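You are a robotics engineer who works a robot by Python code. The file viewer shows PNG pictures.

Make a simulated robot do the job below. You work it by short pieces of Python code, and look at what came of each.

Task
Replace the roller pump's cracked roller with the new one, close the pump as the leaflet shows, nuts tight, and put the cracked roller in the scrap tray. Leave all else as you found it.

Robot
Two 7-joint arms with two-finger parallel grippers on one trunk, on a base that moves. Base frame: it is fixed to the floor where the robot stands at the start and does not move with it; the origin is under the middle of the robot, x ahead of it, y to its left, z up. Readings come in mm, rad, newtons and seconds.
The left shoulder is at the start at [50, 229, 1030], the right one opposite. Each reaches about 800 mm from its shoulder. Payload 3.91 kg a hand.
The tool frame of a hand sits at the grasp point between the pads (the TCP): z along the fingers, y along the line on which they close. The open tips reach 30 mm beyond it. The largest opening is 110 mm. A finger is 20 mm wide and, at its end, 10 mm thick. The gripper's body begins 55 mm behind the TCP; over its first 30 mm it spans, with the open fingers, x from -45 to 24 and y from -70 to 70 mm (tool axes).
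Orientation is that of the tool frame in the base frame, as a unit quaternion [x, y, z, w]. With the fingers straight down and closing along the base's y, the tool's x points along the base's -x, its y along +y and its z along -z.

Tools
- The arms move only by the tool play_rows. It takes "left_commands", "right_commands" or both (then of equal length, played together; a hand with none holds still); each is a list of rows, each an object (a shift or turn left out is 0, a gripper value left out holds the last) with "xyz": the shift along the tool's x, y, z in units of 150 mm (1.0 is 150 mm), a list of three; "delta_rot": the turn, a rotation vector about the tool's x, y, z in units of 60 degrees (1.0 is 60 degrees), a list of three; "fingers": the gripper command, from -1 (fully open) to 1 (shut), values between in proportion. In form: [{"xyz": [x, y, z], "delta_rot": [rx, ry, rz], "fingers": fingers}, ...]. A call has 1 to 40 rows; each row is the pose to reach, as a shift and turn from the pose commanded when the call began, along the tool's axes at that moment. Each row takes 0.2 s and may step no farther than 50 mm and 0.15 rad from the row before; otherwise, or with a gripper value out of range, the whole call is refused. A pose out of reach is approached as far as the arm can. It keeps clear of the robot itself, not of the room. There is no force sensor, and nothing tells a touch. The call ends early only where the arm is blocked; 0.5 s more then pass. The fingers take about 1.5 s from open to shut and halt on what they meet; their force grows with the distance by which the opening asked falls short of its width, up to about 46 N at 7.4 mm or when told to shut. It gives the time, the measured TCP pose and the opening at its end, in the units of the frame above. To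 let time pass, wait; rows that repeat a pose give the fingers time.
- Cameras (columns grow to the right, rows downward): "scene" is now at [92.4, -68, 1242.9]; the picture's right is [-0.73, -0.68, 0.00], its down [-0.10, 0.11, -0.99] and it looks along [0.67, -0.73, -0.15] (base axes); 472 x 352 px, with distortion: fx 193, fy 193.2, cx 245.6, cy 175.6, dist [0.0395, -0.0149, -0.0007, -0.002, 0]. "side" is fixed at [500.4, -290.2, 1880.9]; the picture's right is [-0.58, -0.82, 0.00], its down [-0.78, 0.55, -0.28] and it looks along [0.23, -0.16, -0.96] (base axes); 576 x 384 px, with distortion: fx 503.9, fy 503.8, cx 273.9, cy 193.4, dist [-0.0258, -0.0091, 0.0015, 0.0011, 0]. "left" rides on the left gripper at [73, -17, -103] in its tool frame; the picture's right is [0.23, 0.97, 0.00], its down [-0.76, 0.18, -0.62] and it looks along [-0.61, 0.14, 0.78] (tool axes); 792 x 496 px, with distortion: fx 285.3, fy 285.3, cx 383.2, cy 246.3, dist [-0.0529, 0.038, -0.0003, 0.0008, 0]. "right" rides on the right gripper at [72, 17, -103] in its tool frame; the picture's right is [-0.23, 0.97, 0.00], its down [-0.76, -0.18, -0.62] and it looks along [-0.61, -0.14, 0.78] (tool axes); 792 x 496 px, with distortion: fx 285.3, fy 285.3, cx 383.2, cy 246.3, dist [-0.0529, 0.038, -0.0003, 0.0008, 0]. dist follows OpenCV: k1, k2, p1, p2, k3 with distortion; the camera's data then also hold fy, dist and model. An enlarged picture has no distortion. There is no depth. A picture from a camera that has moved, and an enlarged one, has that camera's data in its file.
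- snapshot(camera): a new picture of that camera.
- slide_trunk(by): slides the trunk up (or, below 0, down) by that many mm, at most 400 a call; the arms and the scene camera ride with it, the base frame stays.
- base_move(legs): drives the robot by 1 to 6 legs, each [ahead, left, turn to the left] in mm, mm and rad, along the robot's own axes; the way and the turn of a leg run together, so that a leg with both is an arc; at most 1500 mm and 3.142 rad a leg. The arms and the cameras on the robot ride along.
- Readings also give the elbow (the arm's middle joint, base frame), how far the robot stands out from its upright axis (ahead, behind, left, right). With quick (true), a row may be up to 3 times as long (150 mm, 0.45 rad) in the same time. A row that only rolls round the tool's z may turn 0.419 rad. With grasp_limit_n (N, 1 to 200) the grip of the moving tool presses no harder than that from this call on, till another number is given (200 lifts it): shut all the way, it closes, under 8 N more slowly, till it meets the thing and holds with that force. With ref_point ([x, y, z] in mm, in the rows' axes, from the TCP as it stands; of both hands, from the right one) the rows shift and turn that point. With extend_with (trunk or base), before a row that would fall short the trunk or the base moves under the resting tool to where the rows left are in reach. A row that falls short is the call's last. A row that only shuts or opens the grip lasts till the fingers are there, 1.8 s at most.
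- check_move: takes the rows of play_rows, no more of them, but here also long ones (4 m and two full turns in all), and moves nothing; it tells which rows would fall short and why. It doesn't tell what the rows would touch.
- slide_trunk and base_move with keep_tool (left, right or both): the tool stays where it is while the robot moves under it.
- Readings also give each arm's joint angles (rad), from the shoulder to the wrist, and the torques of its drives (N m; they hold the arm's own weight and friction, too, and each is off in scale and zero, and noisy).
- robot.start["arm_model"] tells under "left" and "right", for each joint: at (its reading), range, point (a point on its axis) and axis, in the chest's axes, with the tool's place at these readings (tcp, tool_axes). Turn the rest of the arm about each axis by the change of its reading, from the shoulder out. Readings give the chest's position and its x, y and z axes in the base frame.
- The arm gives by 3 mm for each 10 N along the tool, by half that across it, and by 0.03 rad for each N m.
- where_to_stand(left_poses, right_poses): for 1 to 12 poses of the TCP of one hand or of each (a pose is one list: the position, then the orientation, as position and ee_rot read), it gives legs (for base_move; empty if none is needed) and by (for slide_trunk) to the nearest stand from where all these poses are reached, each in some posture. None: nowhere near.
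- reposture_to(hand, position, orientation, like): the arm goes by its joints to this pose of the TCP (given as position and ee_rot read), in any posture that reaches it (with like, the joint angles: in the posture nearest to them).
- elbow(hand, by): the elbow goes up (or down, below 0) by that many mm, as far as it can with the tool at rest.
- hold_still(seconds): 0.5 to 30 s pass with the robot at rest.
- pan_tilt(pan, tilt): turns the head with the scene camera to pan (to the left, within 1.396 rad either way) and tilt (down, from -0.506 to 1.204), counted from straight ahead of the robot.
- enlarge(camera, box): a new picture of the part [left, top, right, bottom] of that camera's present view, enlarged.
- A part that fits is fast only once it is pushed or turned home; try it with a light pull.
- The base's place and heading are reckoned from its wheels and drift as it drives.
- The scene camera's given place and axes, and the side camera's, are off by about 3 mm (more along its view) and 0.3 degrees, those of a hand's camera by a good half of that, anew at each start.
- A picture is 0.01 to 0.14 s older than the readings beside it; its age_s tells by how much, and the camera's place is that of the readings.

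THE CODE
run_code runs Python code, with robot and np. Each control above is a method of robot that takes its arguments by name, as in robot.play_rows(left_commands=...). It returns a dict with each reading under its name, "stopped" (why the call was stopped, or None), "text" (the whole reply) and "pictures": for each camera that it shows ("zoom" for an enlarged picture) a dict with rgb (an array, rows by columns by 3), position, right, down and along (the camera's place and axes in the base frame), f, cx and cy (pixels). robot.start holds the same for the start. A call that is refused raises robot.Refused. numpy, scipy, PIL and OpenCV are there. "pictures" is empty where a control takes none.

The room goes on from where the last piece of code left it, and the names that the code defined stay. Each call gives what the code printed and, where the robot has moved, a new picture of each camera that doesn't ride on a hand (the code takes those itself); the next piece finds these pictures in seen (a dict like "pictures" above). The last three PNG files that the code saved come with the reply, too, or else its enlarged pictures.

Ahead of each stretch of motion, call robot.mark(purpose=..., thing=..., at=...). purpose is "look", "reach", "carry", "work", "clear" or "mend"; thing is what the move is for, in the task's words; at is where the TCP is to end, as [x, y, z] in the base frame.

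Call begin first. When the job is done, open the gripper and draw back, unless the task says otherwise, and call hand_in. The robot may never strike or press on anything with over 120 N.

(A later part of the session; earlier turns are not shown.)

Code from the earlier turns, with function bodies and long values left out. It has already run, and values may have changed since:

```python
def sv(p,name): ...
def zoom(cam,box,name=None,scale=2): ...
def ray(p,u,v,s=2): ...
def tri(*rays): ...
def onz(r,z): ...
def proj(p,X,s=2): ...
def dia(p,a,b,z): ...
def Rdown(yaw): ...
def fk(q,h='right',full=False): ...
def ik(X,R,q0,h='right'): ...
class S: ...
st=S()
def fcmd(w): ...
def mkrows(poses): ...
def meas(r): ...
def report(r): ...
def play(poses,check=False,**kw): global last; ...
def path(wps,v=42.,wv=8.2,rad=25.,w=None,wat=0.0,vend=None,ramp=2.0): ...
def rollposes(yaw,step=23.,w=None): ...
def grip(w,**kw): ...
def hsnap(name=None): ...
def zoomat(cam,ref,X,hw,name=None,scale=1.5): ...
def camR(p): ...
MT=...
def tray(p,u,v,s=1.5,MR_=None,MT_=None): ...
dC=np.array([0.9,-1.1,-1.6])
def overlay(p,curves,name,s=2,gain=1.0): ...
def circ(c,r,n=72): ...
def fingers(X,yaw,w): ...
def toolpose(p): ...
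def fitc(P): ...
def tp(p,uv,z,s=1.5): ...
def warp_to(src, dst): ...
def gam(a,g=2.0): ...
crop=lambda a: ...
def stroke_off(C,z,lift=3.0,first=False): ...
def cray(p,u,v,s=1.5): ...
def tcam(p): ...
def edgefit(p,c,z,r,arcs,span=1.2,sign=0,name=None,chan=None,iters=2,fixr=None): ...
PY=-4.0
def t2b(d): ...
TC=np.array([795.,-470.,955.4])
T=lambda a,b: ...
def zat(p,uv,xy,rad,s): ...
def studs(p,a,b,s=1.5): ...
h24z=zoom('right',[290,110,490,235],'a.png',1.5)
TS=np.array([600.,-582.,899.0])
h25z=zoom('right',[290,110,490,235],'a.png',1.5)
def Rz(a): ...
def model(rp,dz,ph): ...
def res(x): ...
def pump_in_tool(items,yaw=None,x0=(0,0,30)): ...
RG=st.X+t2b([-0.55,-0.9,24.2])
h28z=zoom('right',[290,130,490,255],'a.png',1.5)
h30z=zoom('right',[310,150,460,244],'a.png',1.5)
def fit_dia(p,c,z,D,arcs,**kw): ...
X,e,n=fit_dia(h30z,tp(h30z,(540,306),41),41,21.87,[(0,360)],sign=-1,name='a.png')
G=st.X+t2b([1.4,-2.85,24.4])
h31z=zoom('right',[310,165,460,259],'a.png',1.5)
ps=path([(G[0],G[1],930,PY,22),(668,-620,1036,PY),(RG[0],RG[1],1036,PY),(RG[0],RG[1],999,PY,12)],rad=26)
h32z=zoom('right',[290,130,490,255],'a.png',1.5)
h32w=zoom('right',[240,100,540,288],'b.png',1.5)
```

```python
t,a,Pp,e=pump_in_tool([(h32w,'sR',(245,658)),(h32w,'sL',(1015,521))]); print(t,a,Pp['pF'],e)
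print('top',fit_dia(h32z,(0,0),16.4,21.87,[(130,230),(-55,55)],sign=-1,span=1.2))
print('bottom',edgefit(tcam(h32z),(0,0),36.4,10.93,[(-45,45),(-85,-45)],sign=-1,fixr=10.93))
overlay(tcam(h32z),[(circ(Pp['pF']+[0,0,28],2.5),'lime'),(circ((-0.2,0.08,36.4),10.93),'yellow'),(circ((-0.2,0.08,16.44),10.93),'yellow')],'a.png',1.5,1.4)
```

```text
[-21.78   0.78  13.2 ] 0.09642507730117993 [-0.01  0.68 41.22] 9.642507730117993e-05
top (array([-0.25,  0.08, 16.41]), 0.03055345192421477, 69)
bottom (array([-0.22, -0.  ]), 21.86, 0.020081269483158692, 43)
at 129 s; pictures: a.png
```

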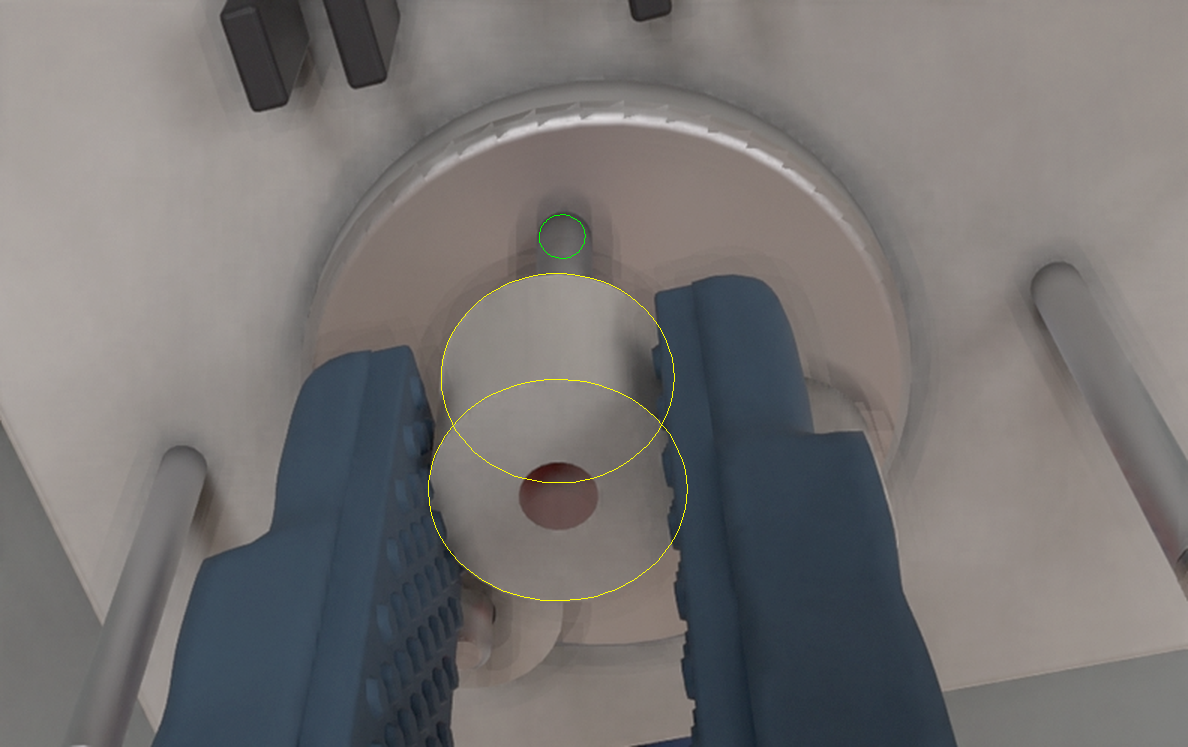

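```python
X1=st.X+t2b([0.2,0.75,0])
r=play([(X1-[0,0,d],PY,None) for d in (1.5,3.5,6,8.5,11)])
h33z=zoom('right',[290,130,490,255],'a.png',1.5); h33w=zoom('right',[240,100,540,288],'b.png',1.5)
```

```text
t 130.3 stopped None | pos [ 656.9 -421.   988.1] err [ 1.56 -1.63  0.1 ] yaw -4.24 (-0.24) tilt mrad [0.15 4.  ] w 20.4 
   q [-0.85  2.    0.93  2.2   1.81 -1.43  1.4 ] tau [ 6.78  5.21  5.32 -2.28  0.11  0.03  0.01] chest z 1128.4
at 130 s; pictures: scene, side, a.png, b.png
```

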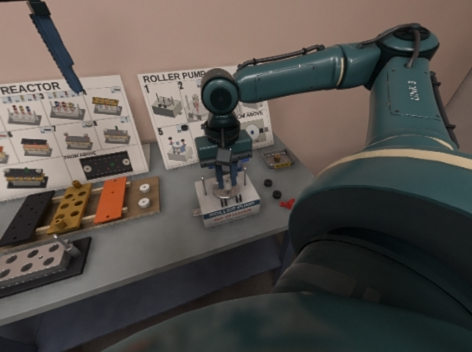

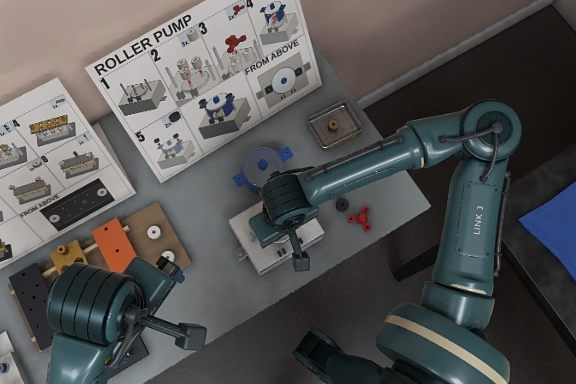

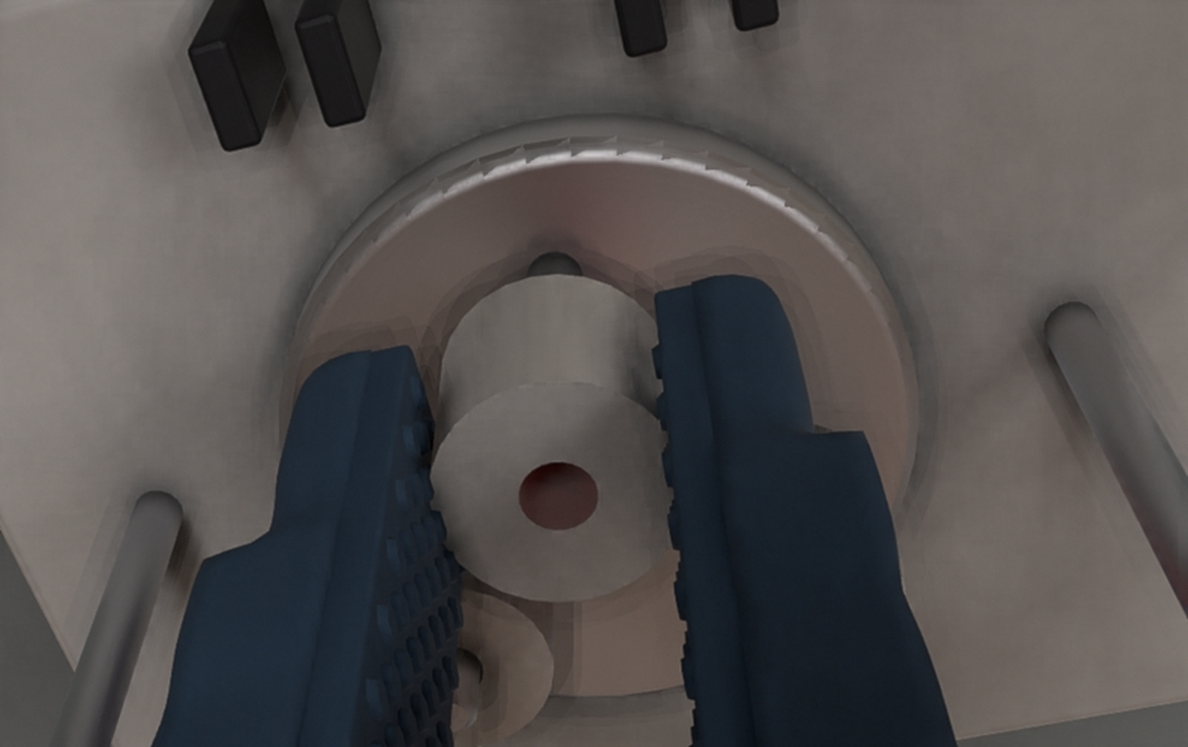

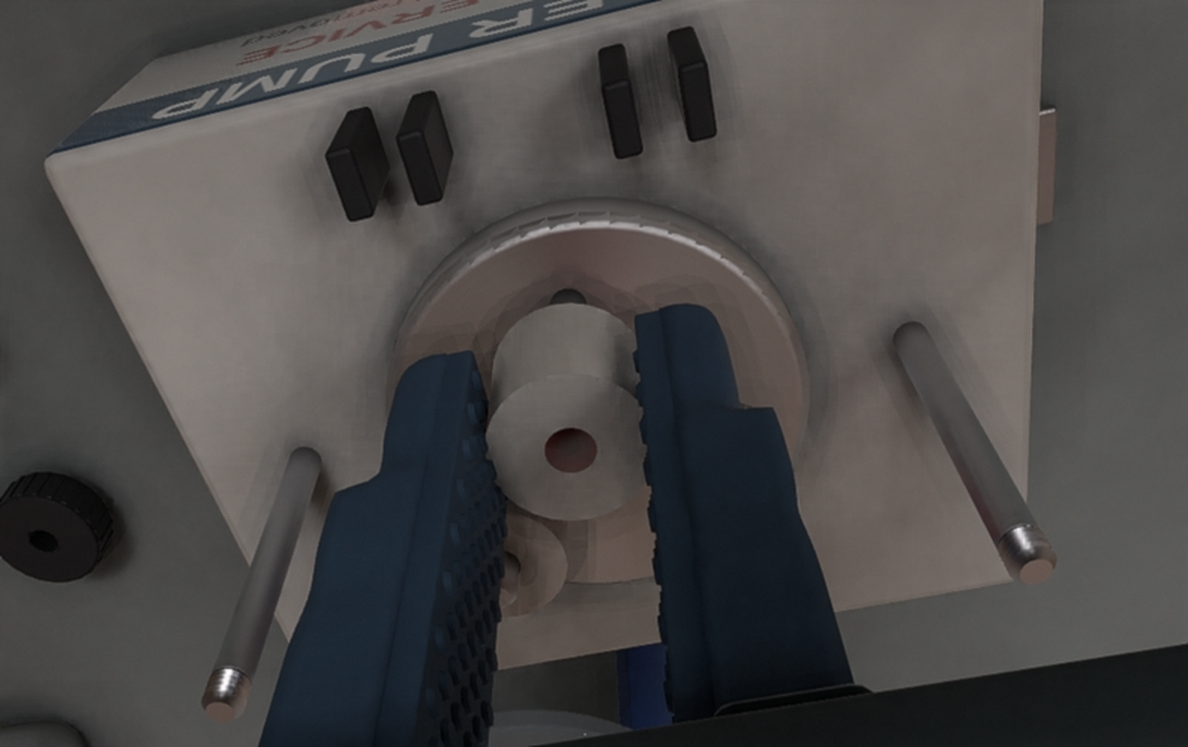

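```python
t,a,Pp,e=pump_in_tool([(h33w,'sR',(219,712)),(h33w,'sL',(1035,572))]); print(t,a,Pp['pF'],e)
dz=Pp['pF'][2]+28-36.4; print('to go',dz)
X2=st.X+t2b([0.5*(Pp['pF'][0]+0.22),0.5*Pp['pF'][1],dz+0.3])
r=play(path([(*X2,PY)],v=7,ramp=1.2))
h34z=zoom('right',[290,130,490,255],'a.png',1.5)
zs34=zoom('scene',[204,167,250,202],'c.png',2.5)
```

```text
[-21.44  -0.19   2.25] 0.07100323080390317 [ 0.33 -0.3  30.26] 7.100323080390317e-05
to go 21.862934640582715
t 131.6 stopped None | pos [ 656.  -418.8  965.7] err [ 0.94  0.71 -0.14] yaw -4.24 (-0.24) tilt mrad [0.15 4.  ] w 20.4 
   q [-0.85  2.01  0.85  2.21  1.77 -1.36  1.41] tau [ 7.05  4.97  5.26 -1.58  0.02  0.06  0.03] chest z 1128.6
at 132 s; pictures: scene, side, a.png, c.png
```

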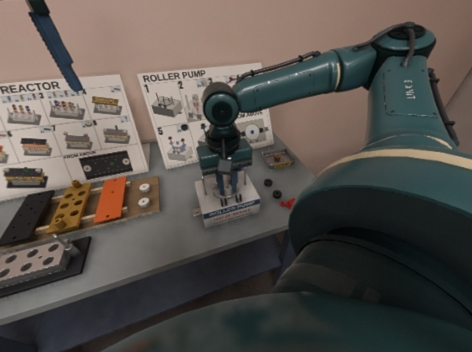

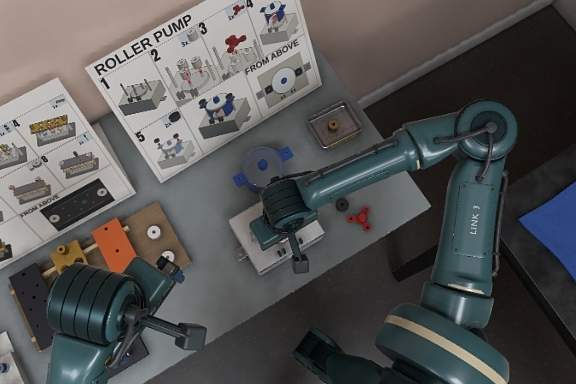

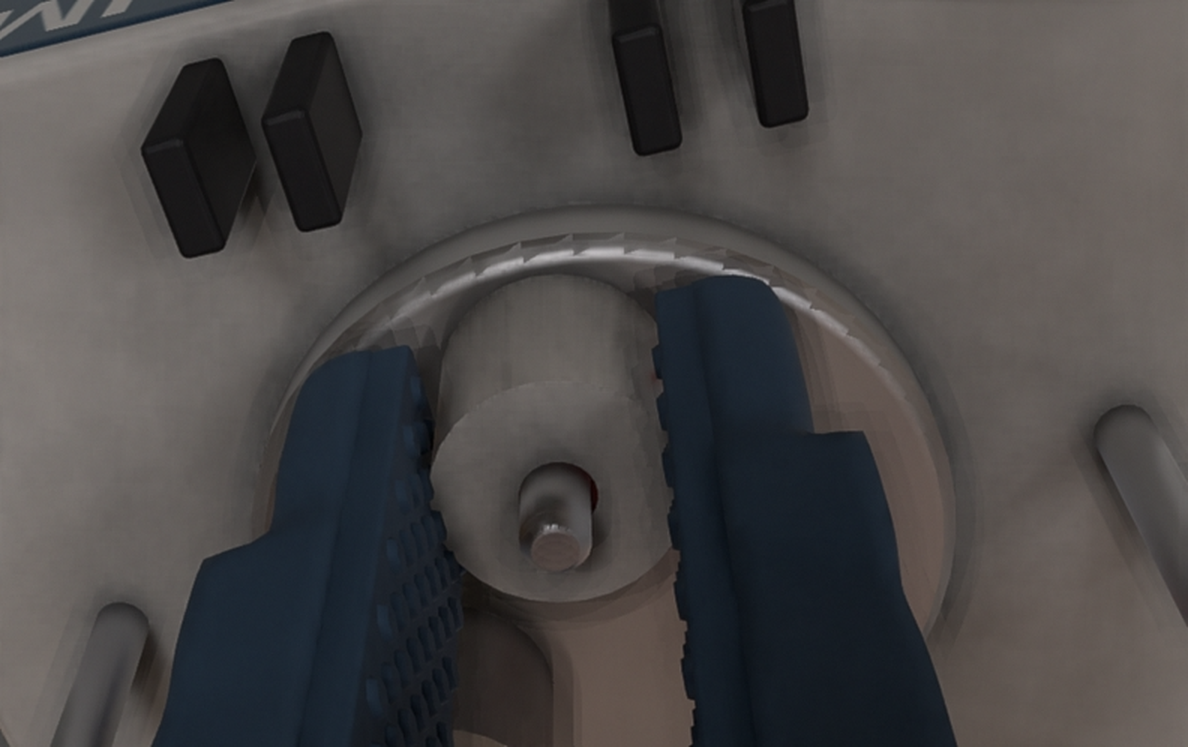

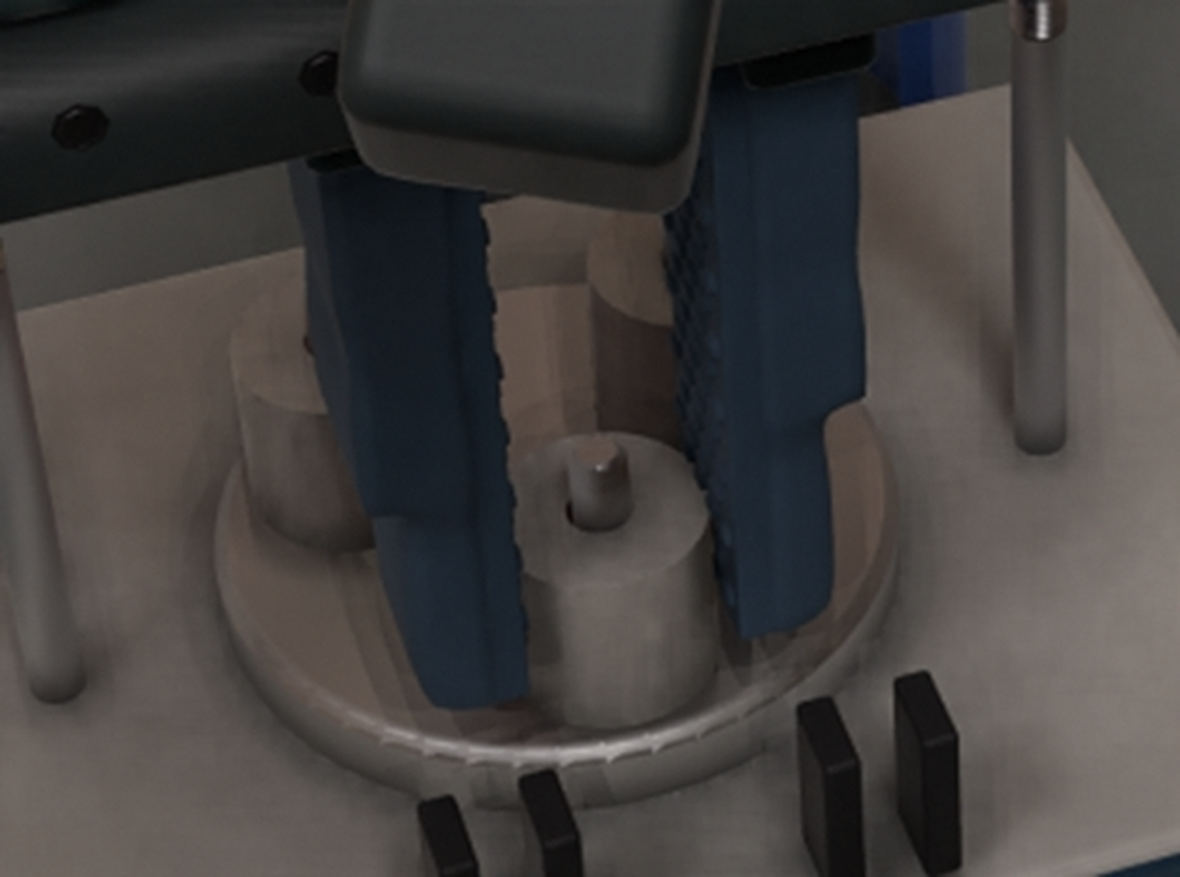

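```python
robot.mark(purpose='clear',thing='new roller',at=[float(st.X[0]),float(st.X[1]),1020])
r=grip(32)
robot.mark(purpose='reach',thing='red spider',at=TS.tolist())
ps=path([(st.X[0],st.X[1],995,PY,20),(st.X[0]-10,st.X[1]-4,1024,PY,30),(602,-575,1020,PY),(600,-582,935,PY),(600,-582,916,PY,14)],rad=28,w=28,wat=0.4)
print(len(ps)); r=play(ps)
h35z=zoom('right',[290,110,490,235],'a.png',1.5)
zs35=zoom('scene',[204,167,250,202],'c.png',2.5)
```

```text
t 132.2 stopped None | pos [ 657.  -420.7  965.7] err [ 1.94 -1.19 -0.14] yaw -4.24 (-0.24) tilt mrad [0.15 4.  ] w 32.2 
   q [-0.85  2.01  0.85  2.21  1.77 -1.36  1.4 ] tau [ 6.93  4.31  5.03 -1.81  0.13  0.02  0.02] chest z 1128.6
12
t 135.0 stopped None | pos [ 599.7 -581.7  916.5] err [-0.3  0.3  0.5] yaw -4.13 (-0.13) tilt mrad [0.07 2.  ] w 28.1 
   q [-0.86  1.15  0.94  2.39  1.41 -1.79  0.92] tau [ 0.71  6.55  4.28 -0.02  0.08  0.03 -0.02] chest z 1126.0
at 135 s; pictures: scene, side, a.png, c.png
```

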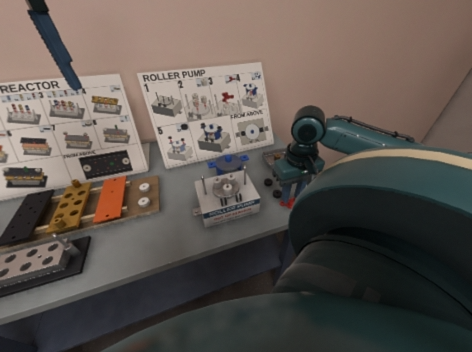

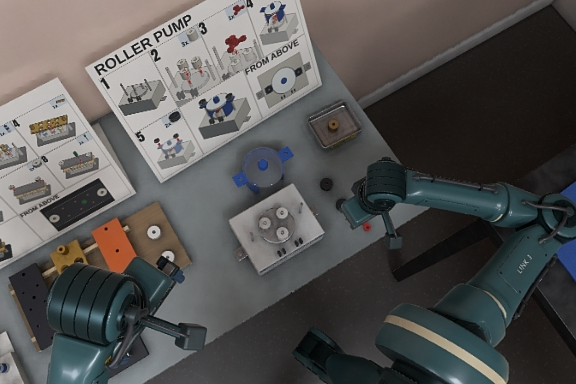

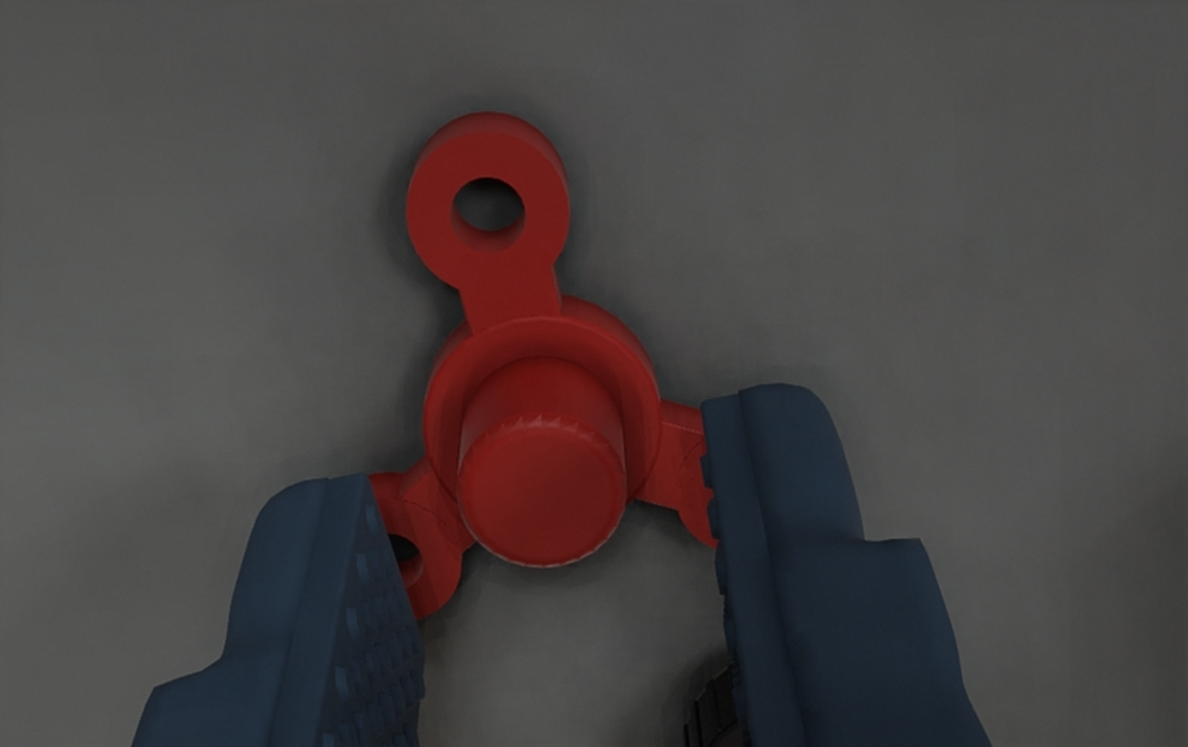

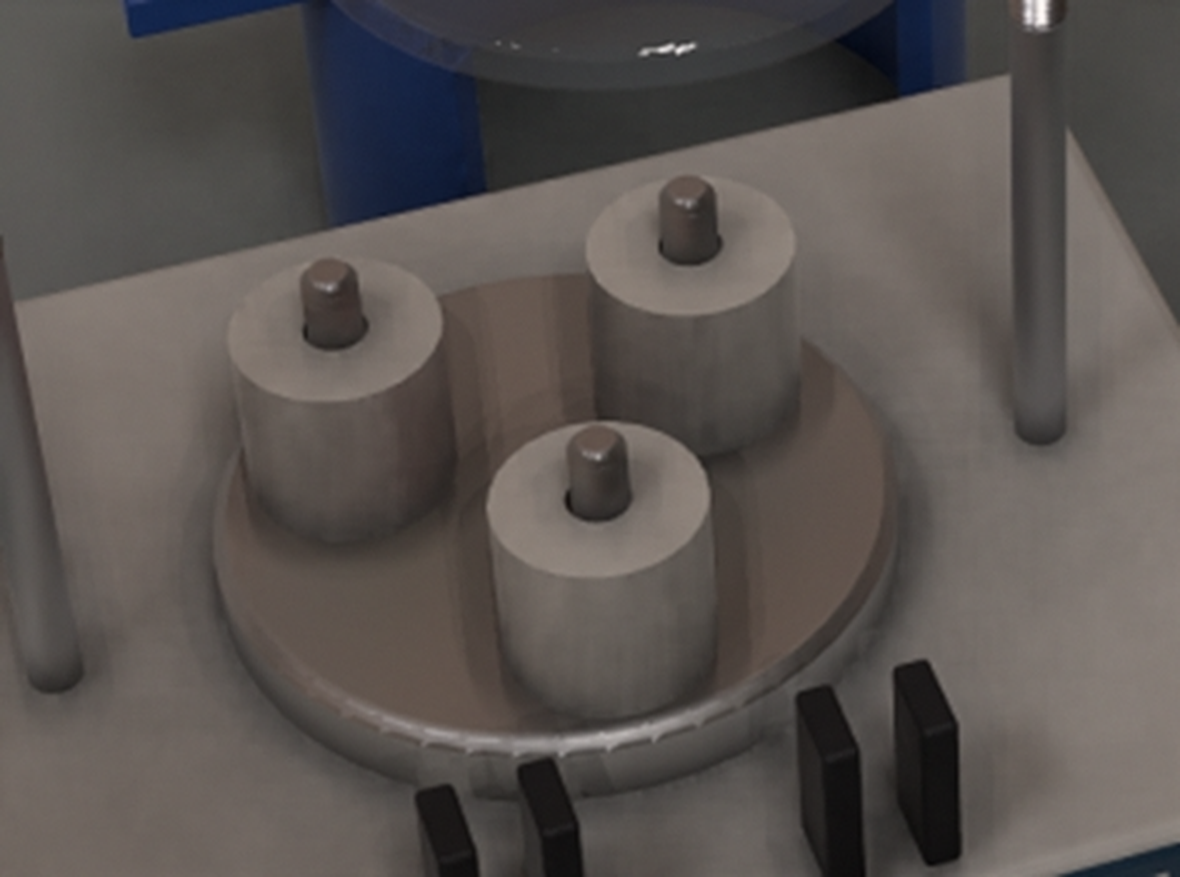

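```python
red=lambda im: im[...,0]-im[...,1]
ZE=33.4
def eye(p,uv,z,name=None):
    c,d,e,n=edgefit(tcam(p),tp(p,uv,z),z,7.5,[(-130,-75),(75,130)],sign=-1,chan=red)
    c2,d2,e2,n2=edgefit(tcam(p),tp(p,uv,z),z,3.35,[(-65,65)],sign=1,chan=red,fixr=3.35,span=0.8,name=name)
    return c,d,c2
print('in hand',eye(h25z,(500,283),ZE),'knob',tp(h25z,(557,587),ZE-13))
print('h24',eye(h24z,(500,283),ZE))
for z in (49,50,51): print(z,eye(h35z,(488,214),z,'a.png'),'knob',tp(h35z,(542,497),z-13))
```

```text
in hand (array([22.53,  0.26]), np.float64(14.966398726790555), array([22.55,  0.22])) knob [ 0.07  0.08 20.4 ]
h24 (array([22.56,  0.28]), np.float64(14.974319609889884), array([22.61,  0.22]))
49 (array([23.21, -1.08]), np.float64(14.989826582420967), array([23.25, -1.12])) knob [ 0.79 -1.19 36.  ]
50 (array([22.89, -1.2 ]), np.float64(15.08593915849249), array([22.95, -1.24])) knob [ 0.28 -1.32 37.  ]
51 (array([22.57, -1.32]), np.float64(15.185952866036457), array([22.65, -1.35])) knob [-0.24 -1.44 38.  ]
at 135 s; pictures: a.png
```

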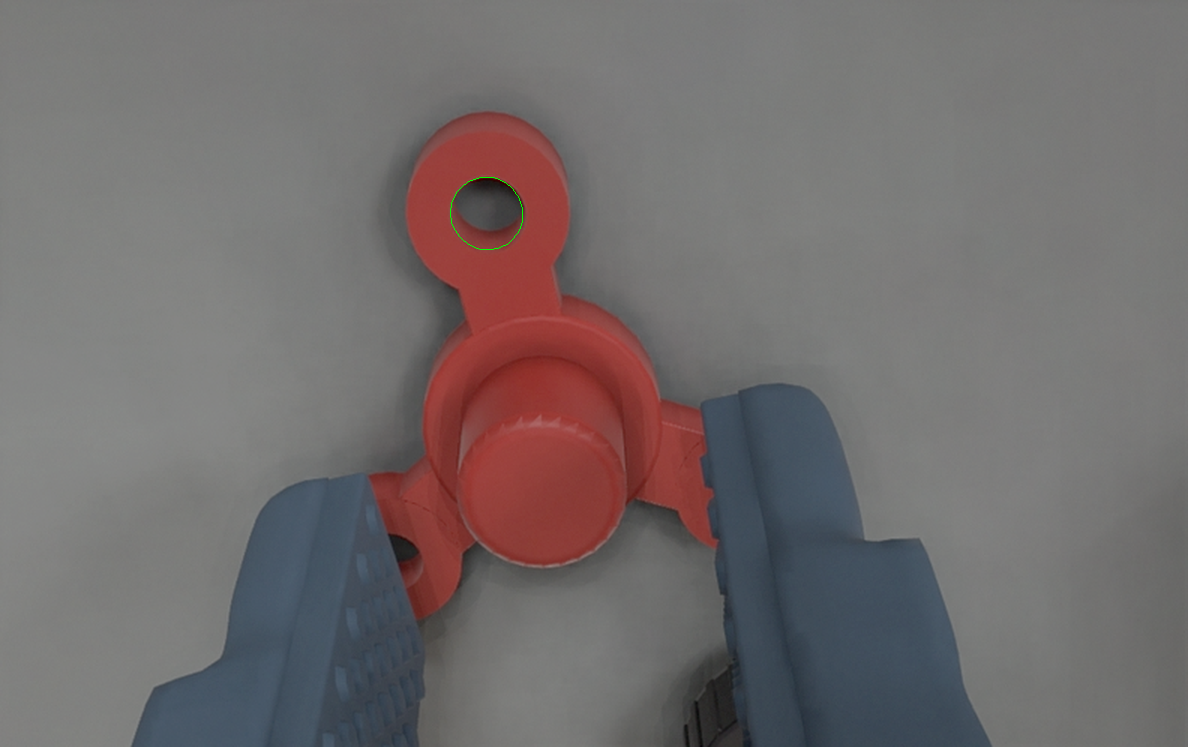

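```python
G=st.X+t2b([0.7,-1.35,15.5]); print(G)
r=play(path([(*G,PY)],v=7,ramp=1)+[(G,PY,0)])
h36z=zoom('right',[290,110,490,235],'a.png',1.5)
print(eye(h36z,(500,283),ZE))
```

```text
[ 599.21 -583.3   900.5 ]
t 136.6 stopped None | pos [ 598.9 -583.2  902.2] err [-0.31  0.1   1.7 ] yaw -4.13 (-0.13) tilt mrad [-1.93  2.07] w 14.3 
   q [-0.87  1.13  0.9   2.38  1.36 -1.75  0.91] tau [ 1.19  6.42  4.61  0.41  0.11 -0.02 -0.02] chest z 1126.0
(array([23.  ,  0.27]), np.float64(14.857126299791254), array([23.02,  0.25]))
at 137 s; pictures: scene, side, a.png
```

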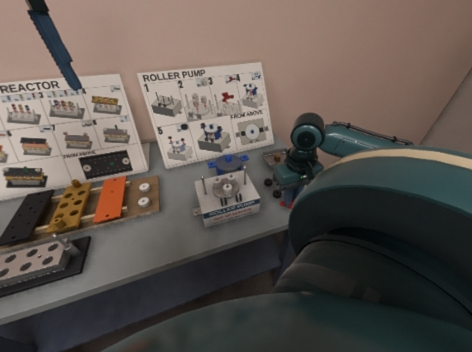

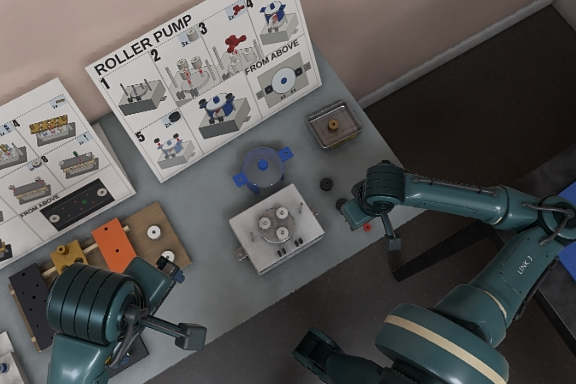

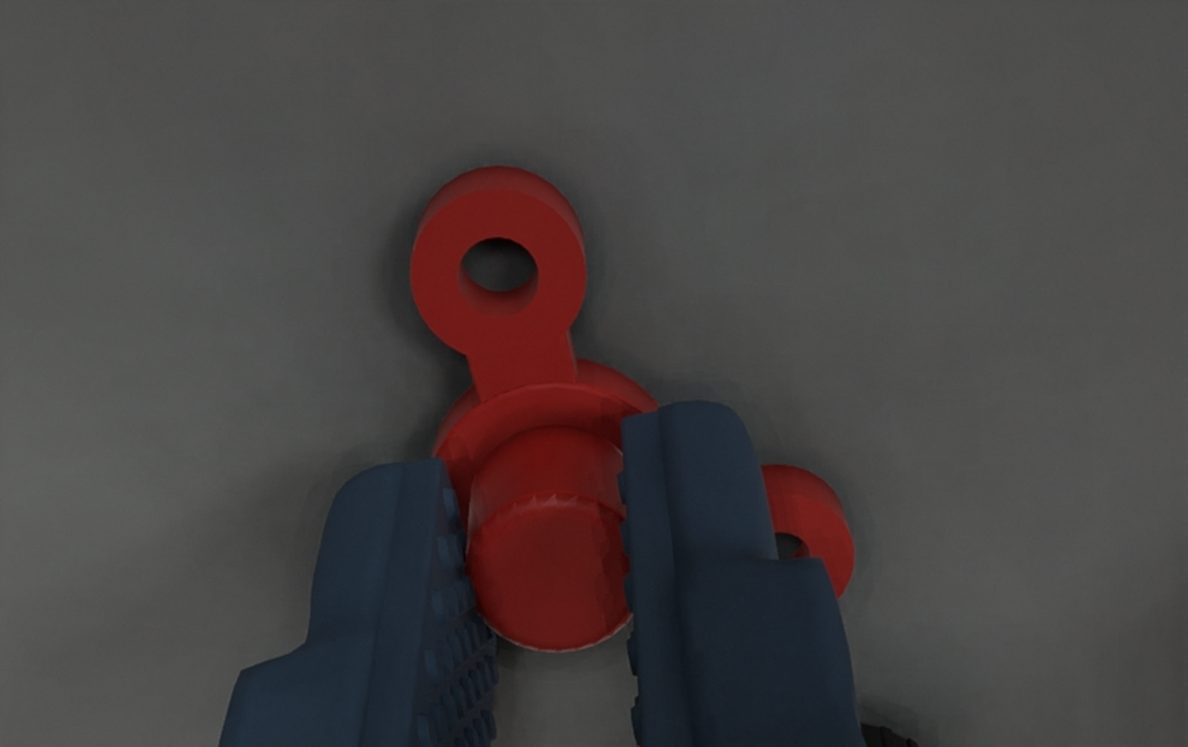

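```python
robot.mark(purpose='carry',thing='red spider',at=[677.8,-420.9,989.4])
ps=path([(G[0],G[1],930,PY,22),(604,-570,1042,PY),(677.8,-420.9,1042,PY),(677.8,-420.9,1002,PY,12)],rad=26)
print(len(ps)); r=play(ps)
h37z=zoom('right',[290,110,490,235],'a.png',1.5); h37w=zoom('right',[240,100,540,288],'b.png',1.5)
zs37=zoom('scene',[204,160,250,195],'c.png',2.5)
```

```text
13
t 139.7 stopped None | pos [ 678.4 -421.3 1002.9] err [ 0.6 -0.4  0.9] yaw -4.13 (-0.13) tilt mrad [-1.93  2.07] w 14.2 
   q [-0.85  2.02  0.97  2.1   1.85 -1.48  1.33] tau [ 7.61  4.56  5.37 -2.35  0.14  0.05 -0.02] chest z 1125.7
at 140 s; pictures: scene, side, a.png, b.png, c.png
```

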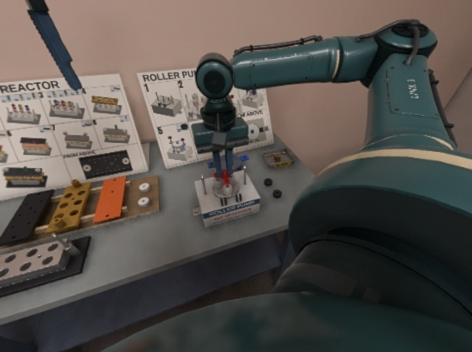

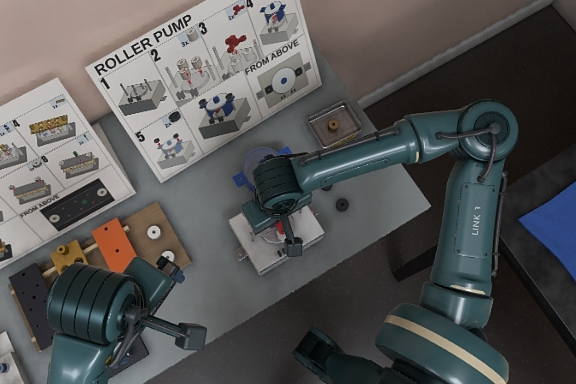

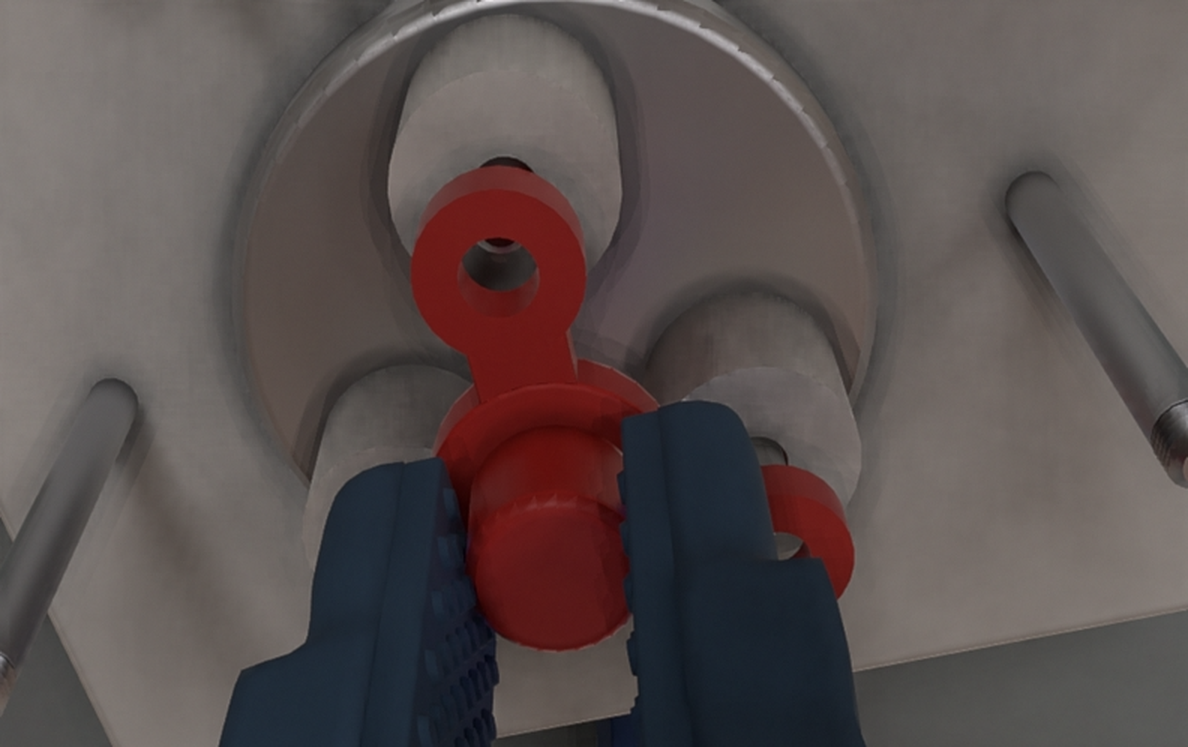

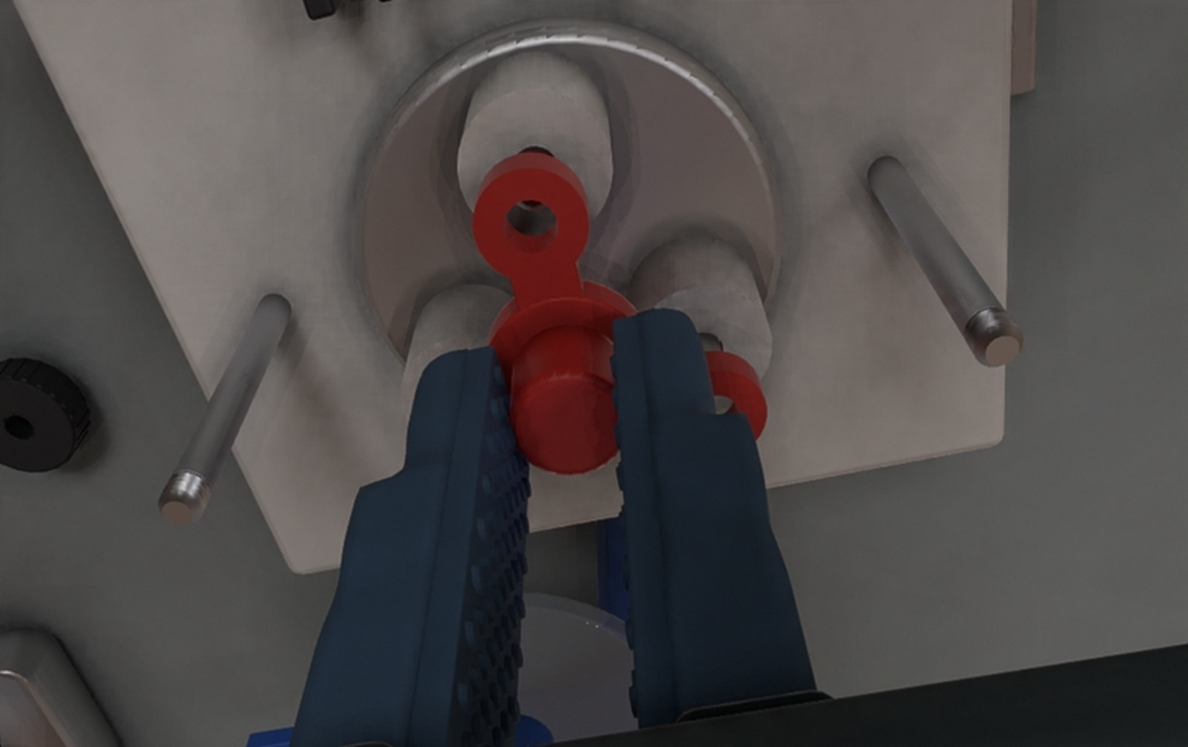

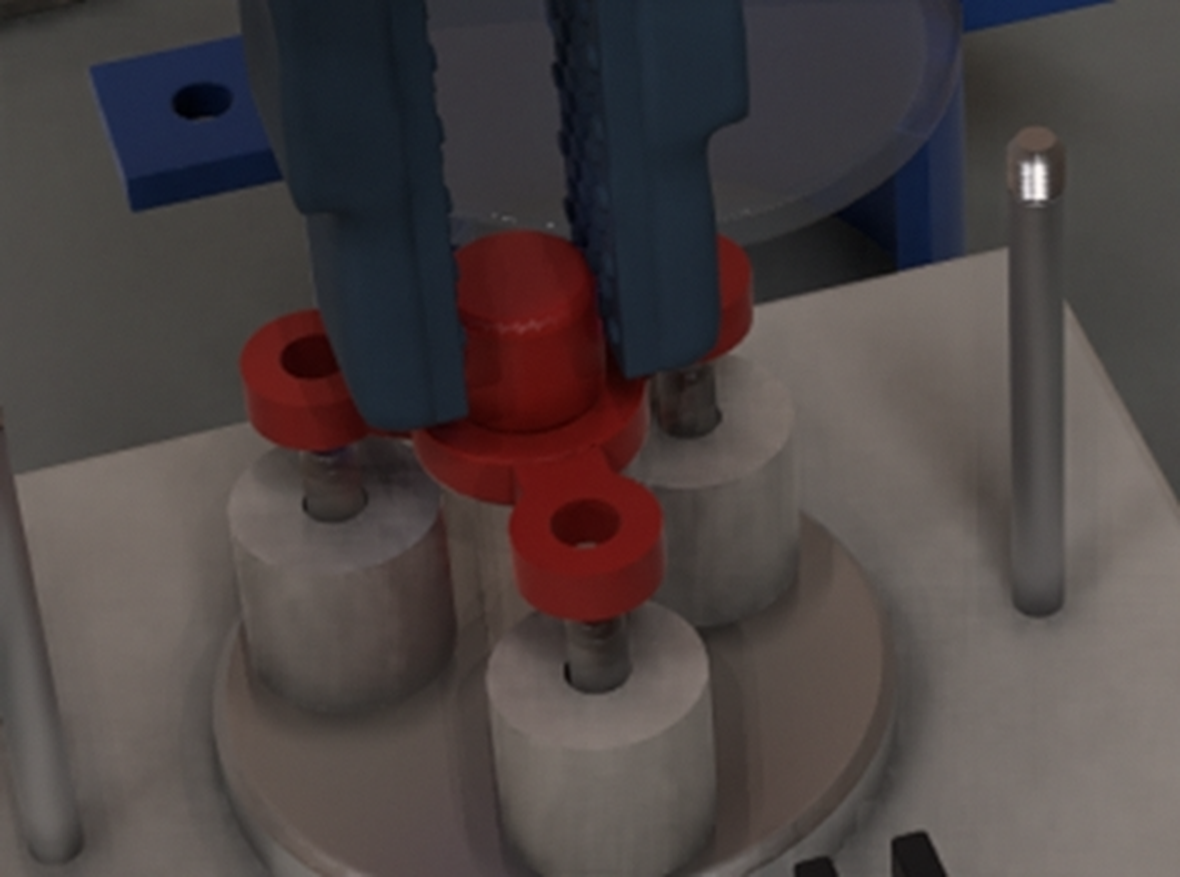

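```python
t,a,Pp,e=pump_in_tool([(h37w,'sR',(176,513)),(h37w,'sL',(1002,349))]); print(t,a,Pp['pF'],e)
d=np.array([t[0]-0.75,t[1]-0.02,0]); dz=Pp['pF'][2]-32.6; print(d,dz)
assert np.linalg.norm(d)<1.5 and abs(a-0.6)<0.6
X1=st.X+t2b(d)
r=play([(X1-[0,0,k],PY,None) for k in (1.5,3.5,6,8.5,11,dz+0.3)])
h38z=zoom('right',[290,110,490,235],'a.png',1.5); h38w=zoom('right',[240,100,540,288],'b.png',1.5)
zs38=zoom('scene',[204,167,250,202],'c.png',2.5)
```

```text
[ 1.61  0.06 17.09] 0.1500486194297415 [23.38 -0.02 45.11] 0.00015004861942974148
[0.86 0.04 0.  ] 12.50999753237543
t 141.2 stopped None | pos [ 677.6 -421.5  990.5] err [ 0.66 -0.7   1.31] yaw -4.13 (-0.13) tilt mrad [ 2.   -0.07] w 14.2 
   q [-0.83  2.03  0.88  2.12  1.83 -1.41  1.33] tau [ 6.77  4.78  5.13 -1.18  0.75  0.17 -0.03] chest z 1129.1
at 141 s; pictures: scene, side, a.png, b.png, c.png
```

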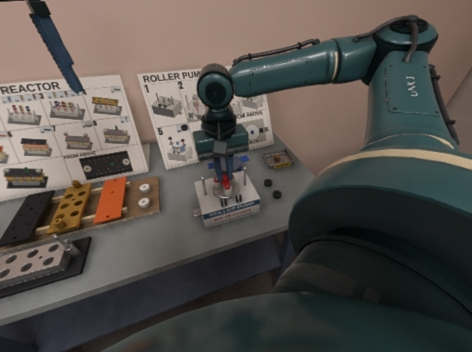

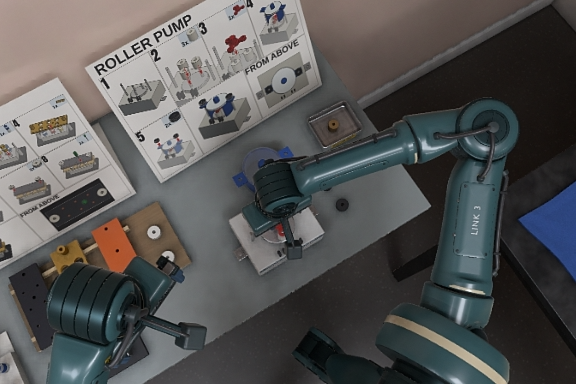

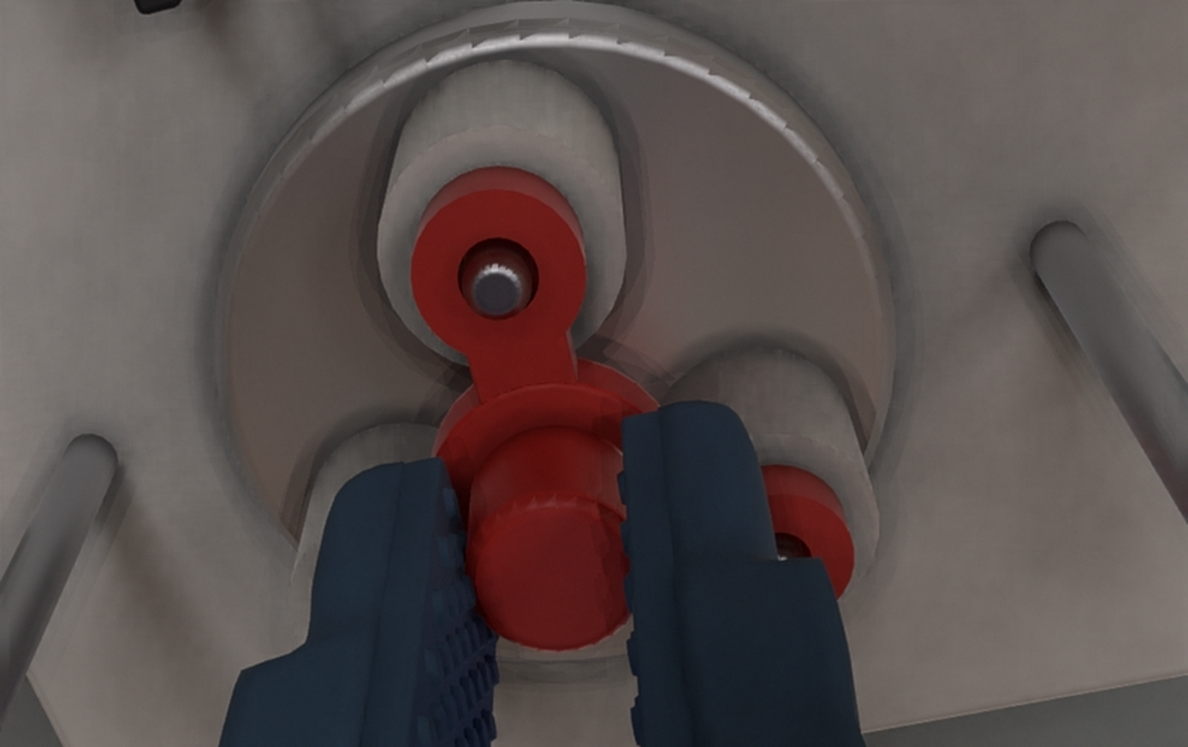

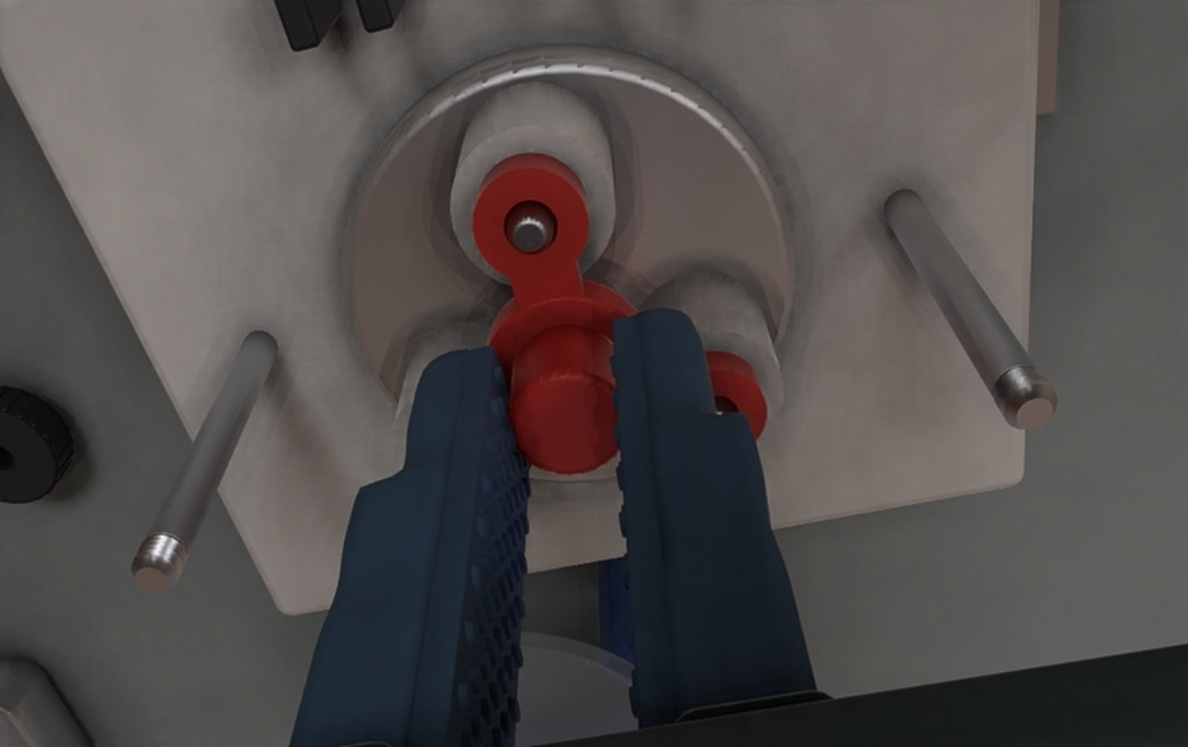

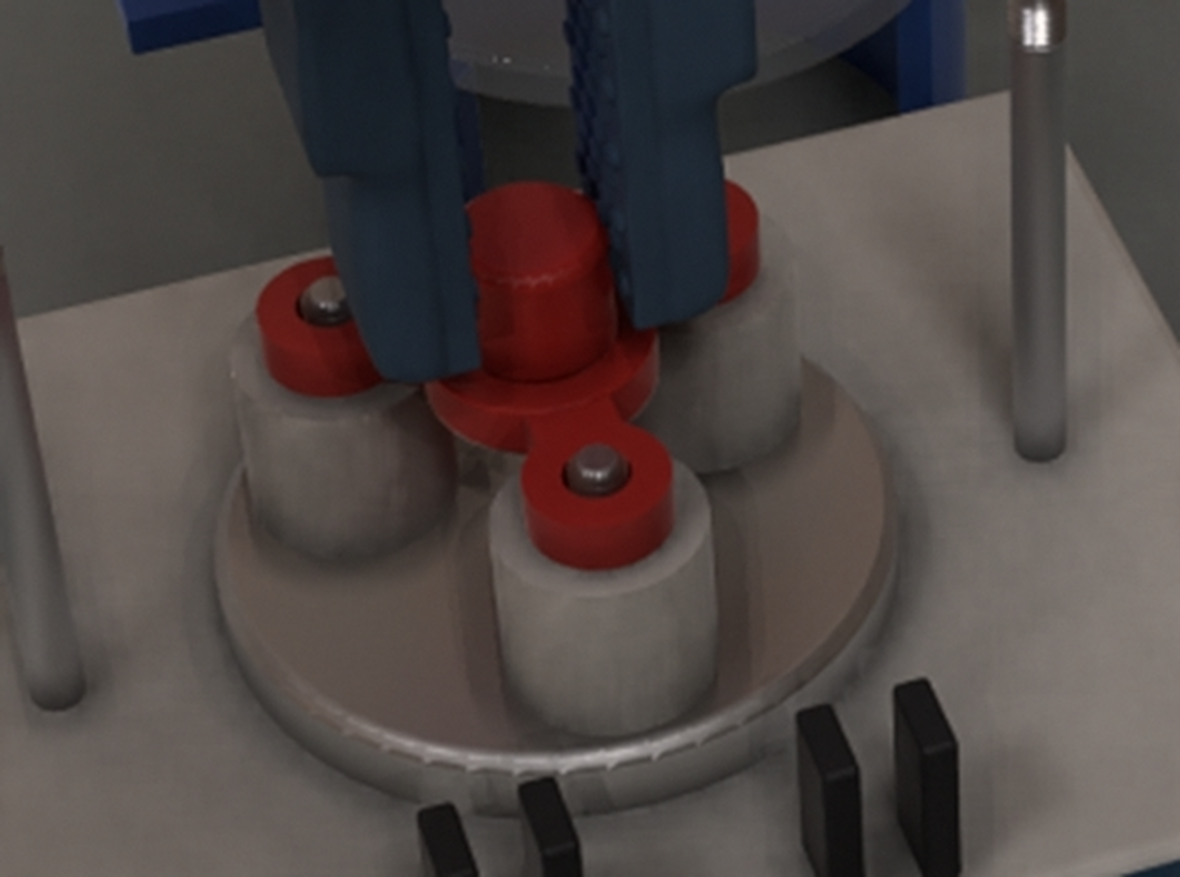

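```python
robot.mark(purpose='clear',thing='red spider',at=[float(st.X[0]),float(st.X[1]),1025])
r=grip(28)
robot.mark(purpose='reach',thing='pump cover',at=TC.tolist())
ps=path([(st.X[0],st.X[1],1026,PY,18),(795,-470,1026,PY),(795,-470,973,PY,22)],rad=24,w=32,wat=0.4)
print(len(ps)); r=play(ps)
h39w=zoom('right',[240,100,540,288],'a.png',1.5)
zs39=zoom('scene',[204,167,250,202],'c.png',2.5)
```

```text
t 141.8 stopped None | pos [ 676.5 -421.2  989.4] err [-0.44 -0.4   0.21] yaw -4.13 (-0.13) tilt mrad [ 2.   -0.07] w 28.3 
   q [-0.83  2.03  0.88  2.12  1.83 -1.41  1.33] tau [ 7.06  4.74  5.6  -2.52  0.21 -0.04 -0.04] chest z 1129.0
9
t 144.0 stopped None | pos [ 795.2 -470.5  975.3] err [ 0.2 -0.5  2.3] yaw -4.24 (-0.24) tilt mrad [ 4.   -0.15] w 32.3 
   q [-0.91  2.11  0.79  1.66  1.88 -1.36  0.92] tau [ 9.49  4.92  5.8  -2.13  0.05  0.03  0.03] chest z 1127.7
at 144 s; pictures: scene, side, a.png, c.png
```

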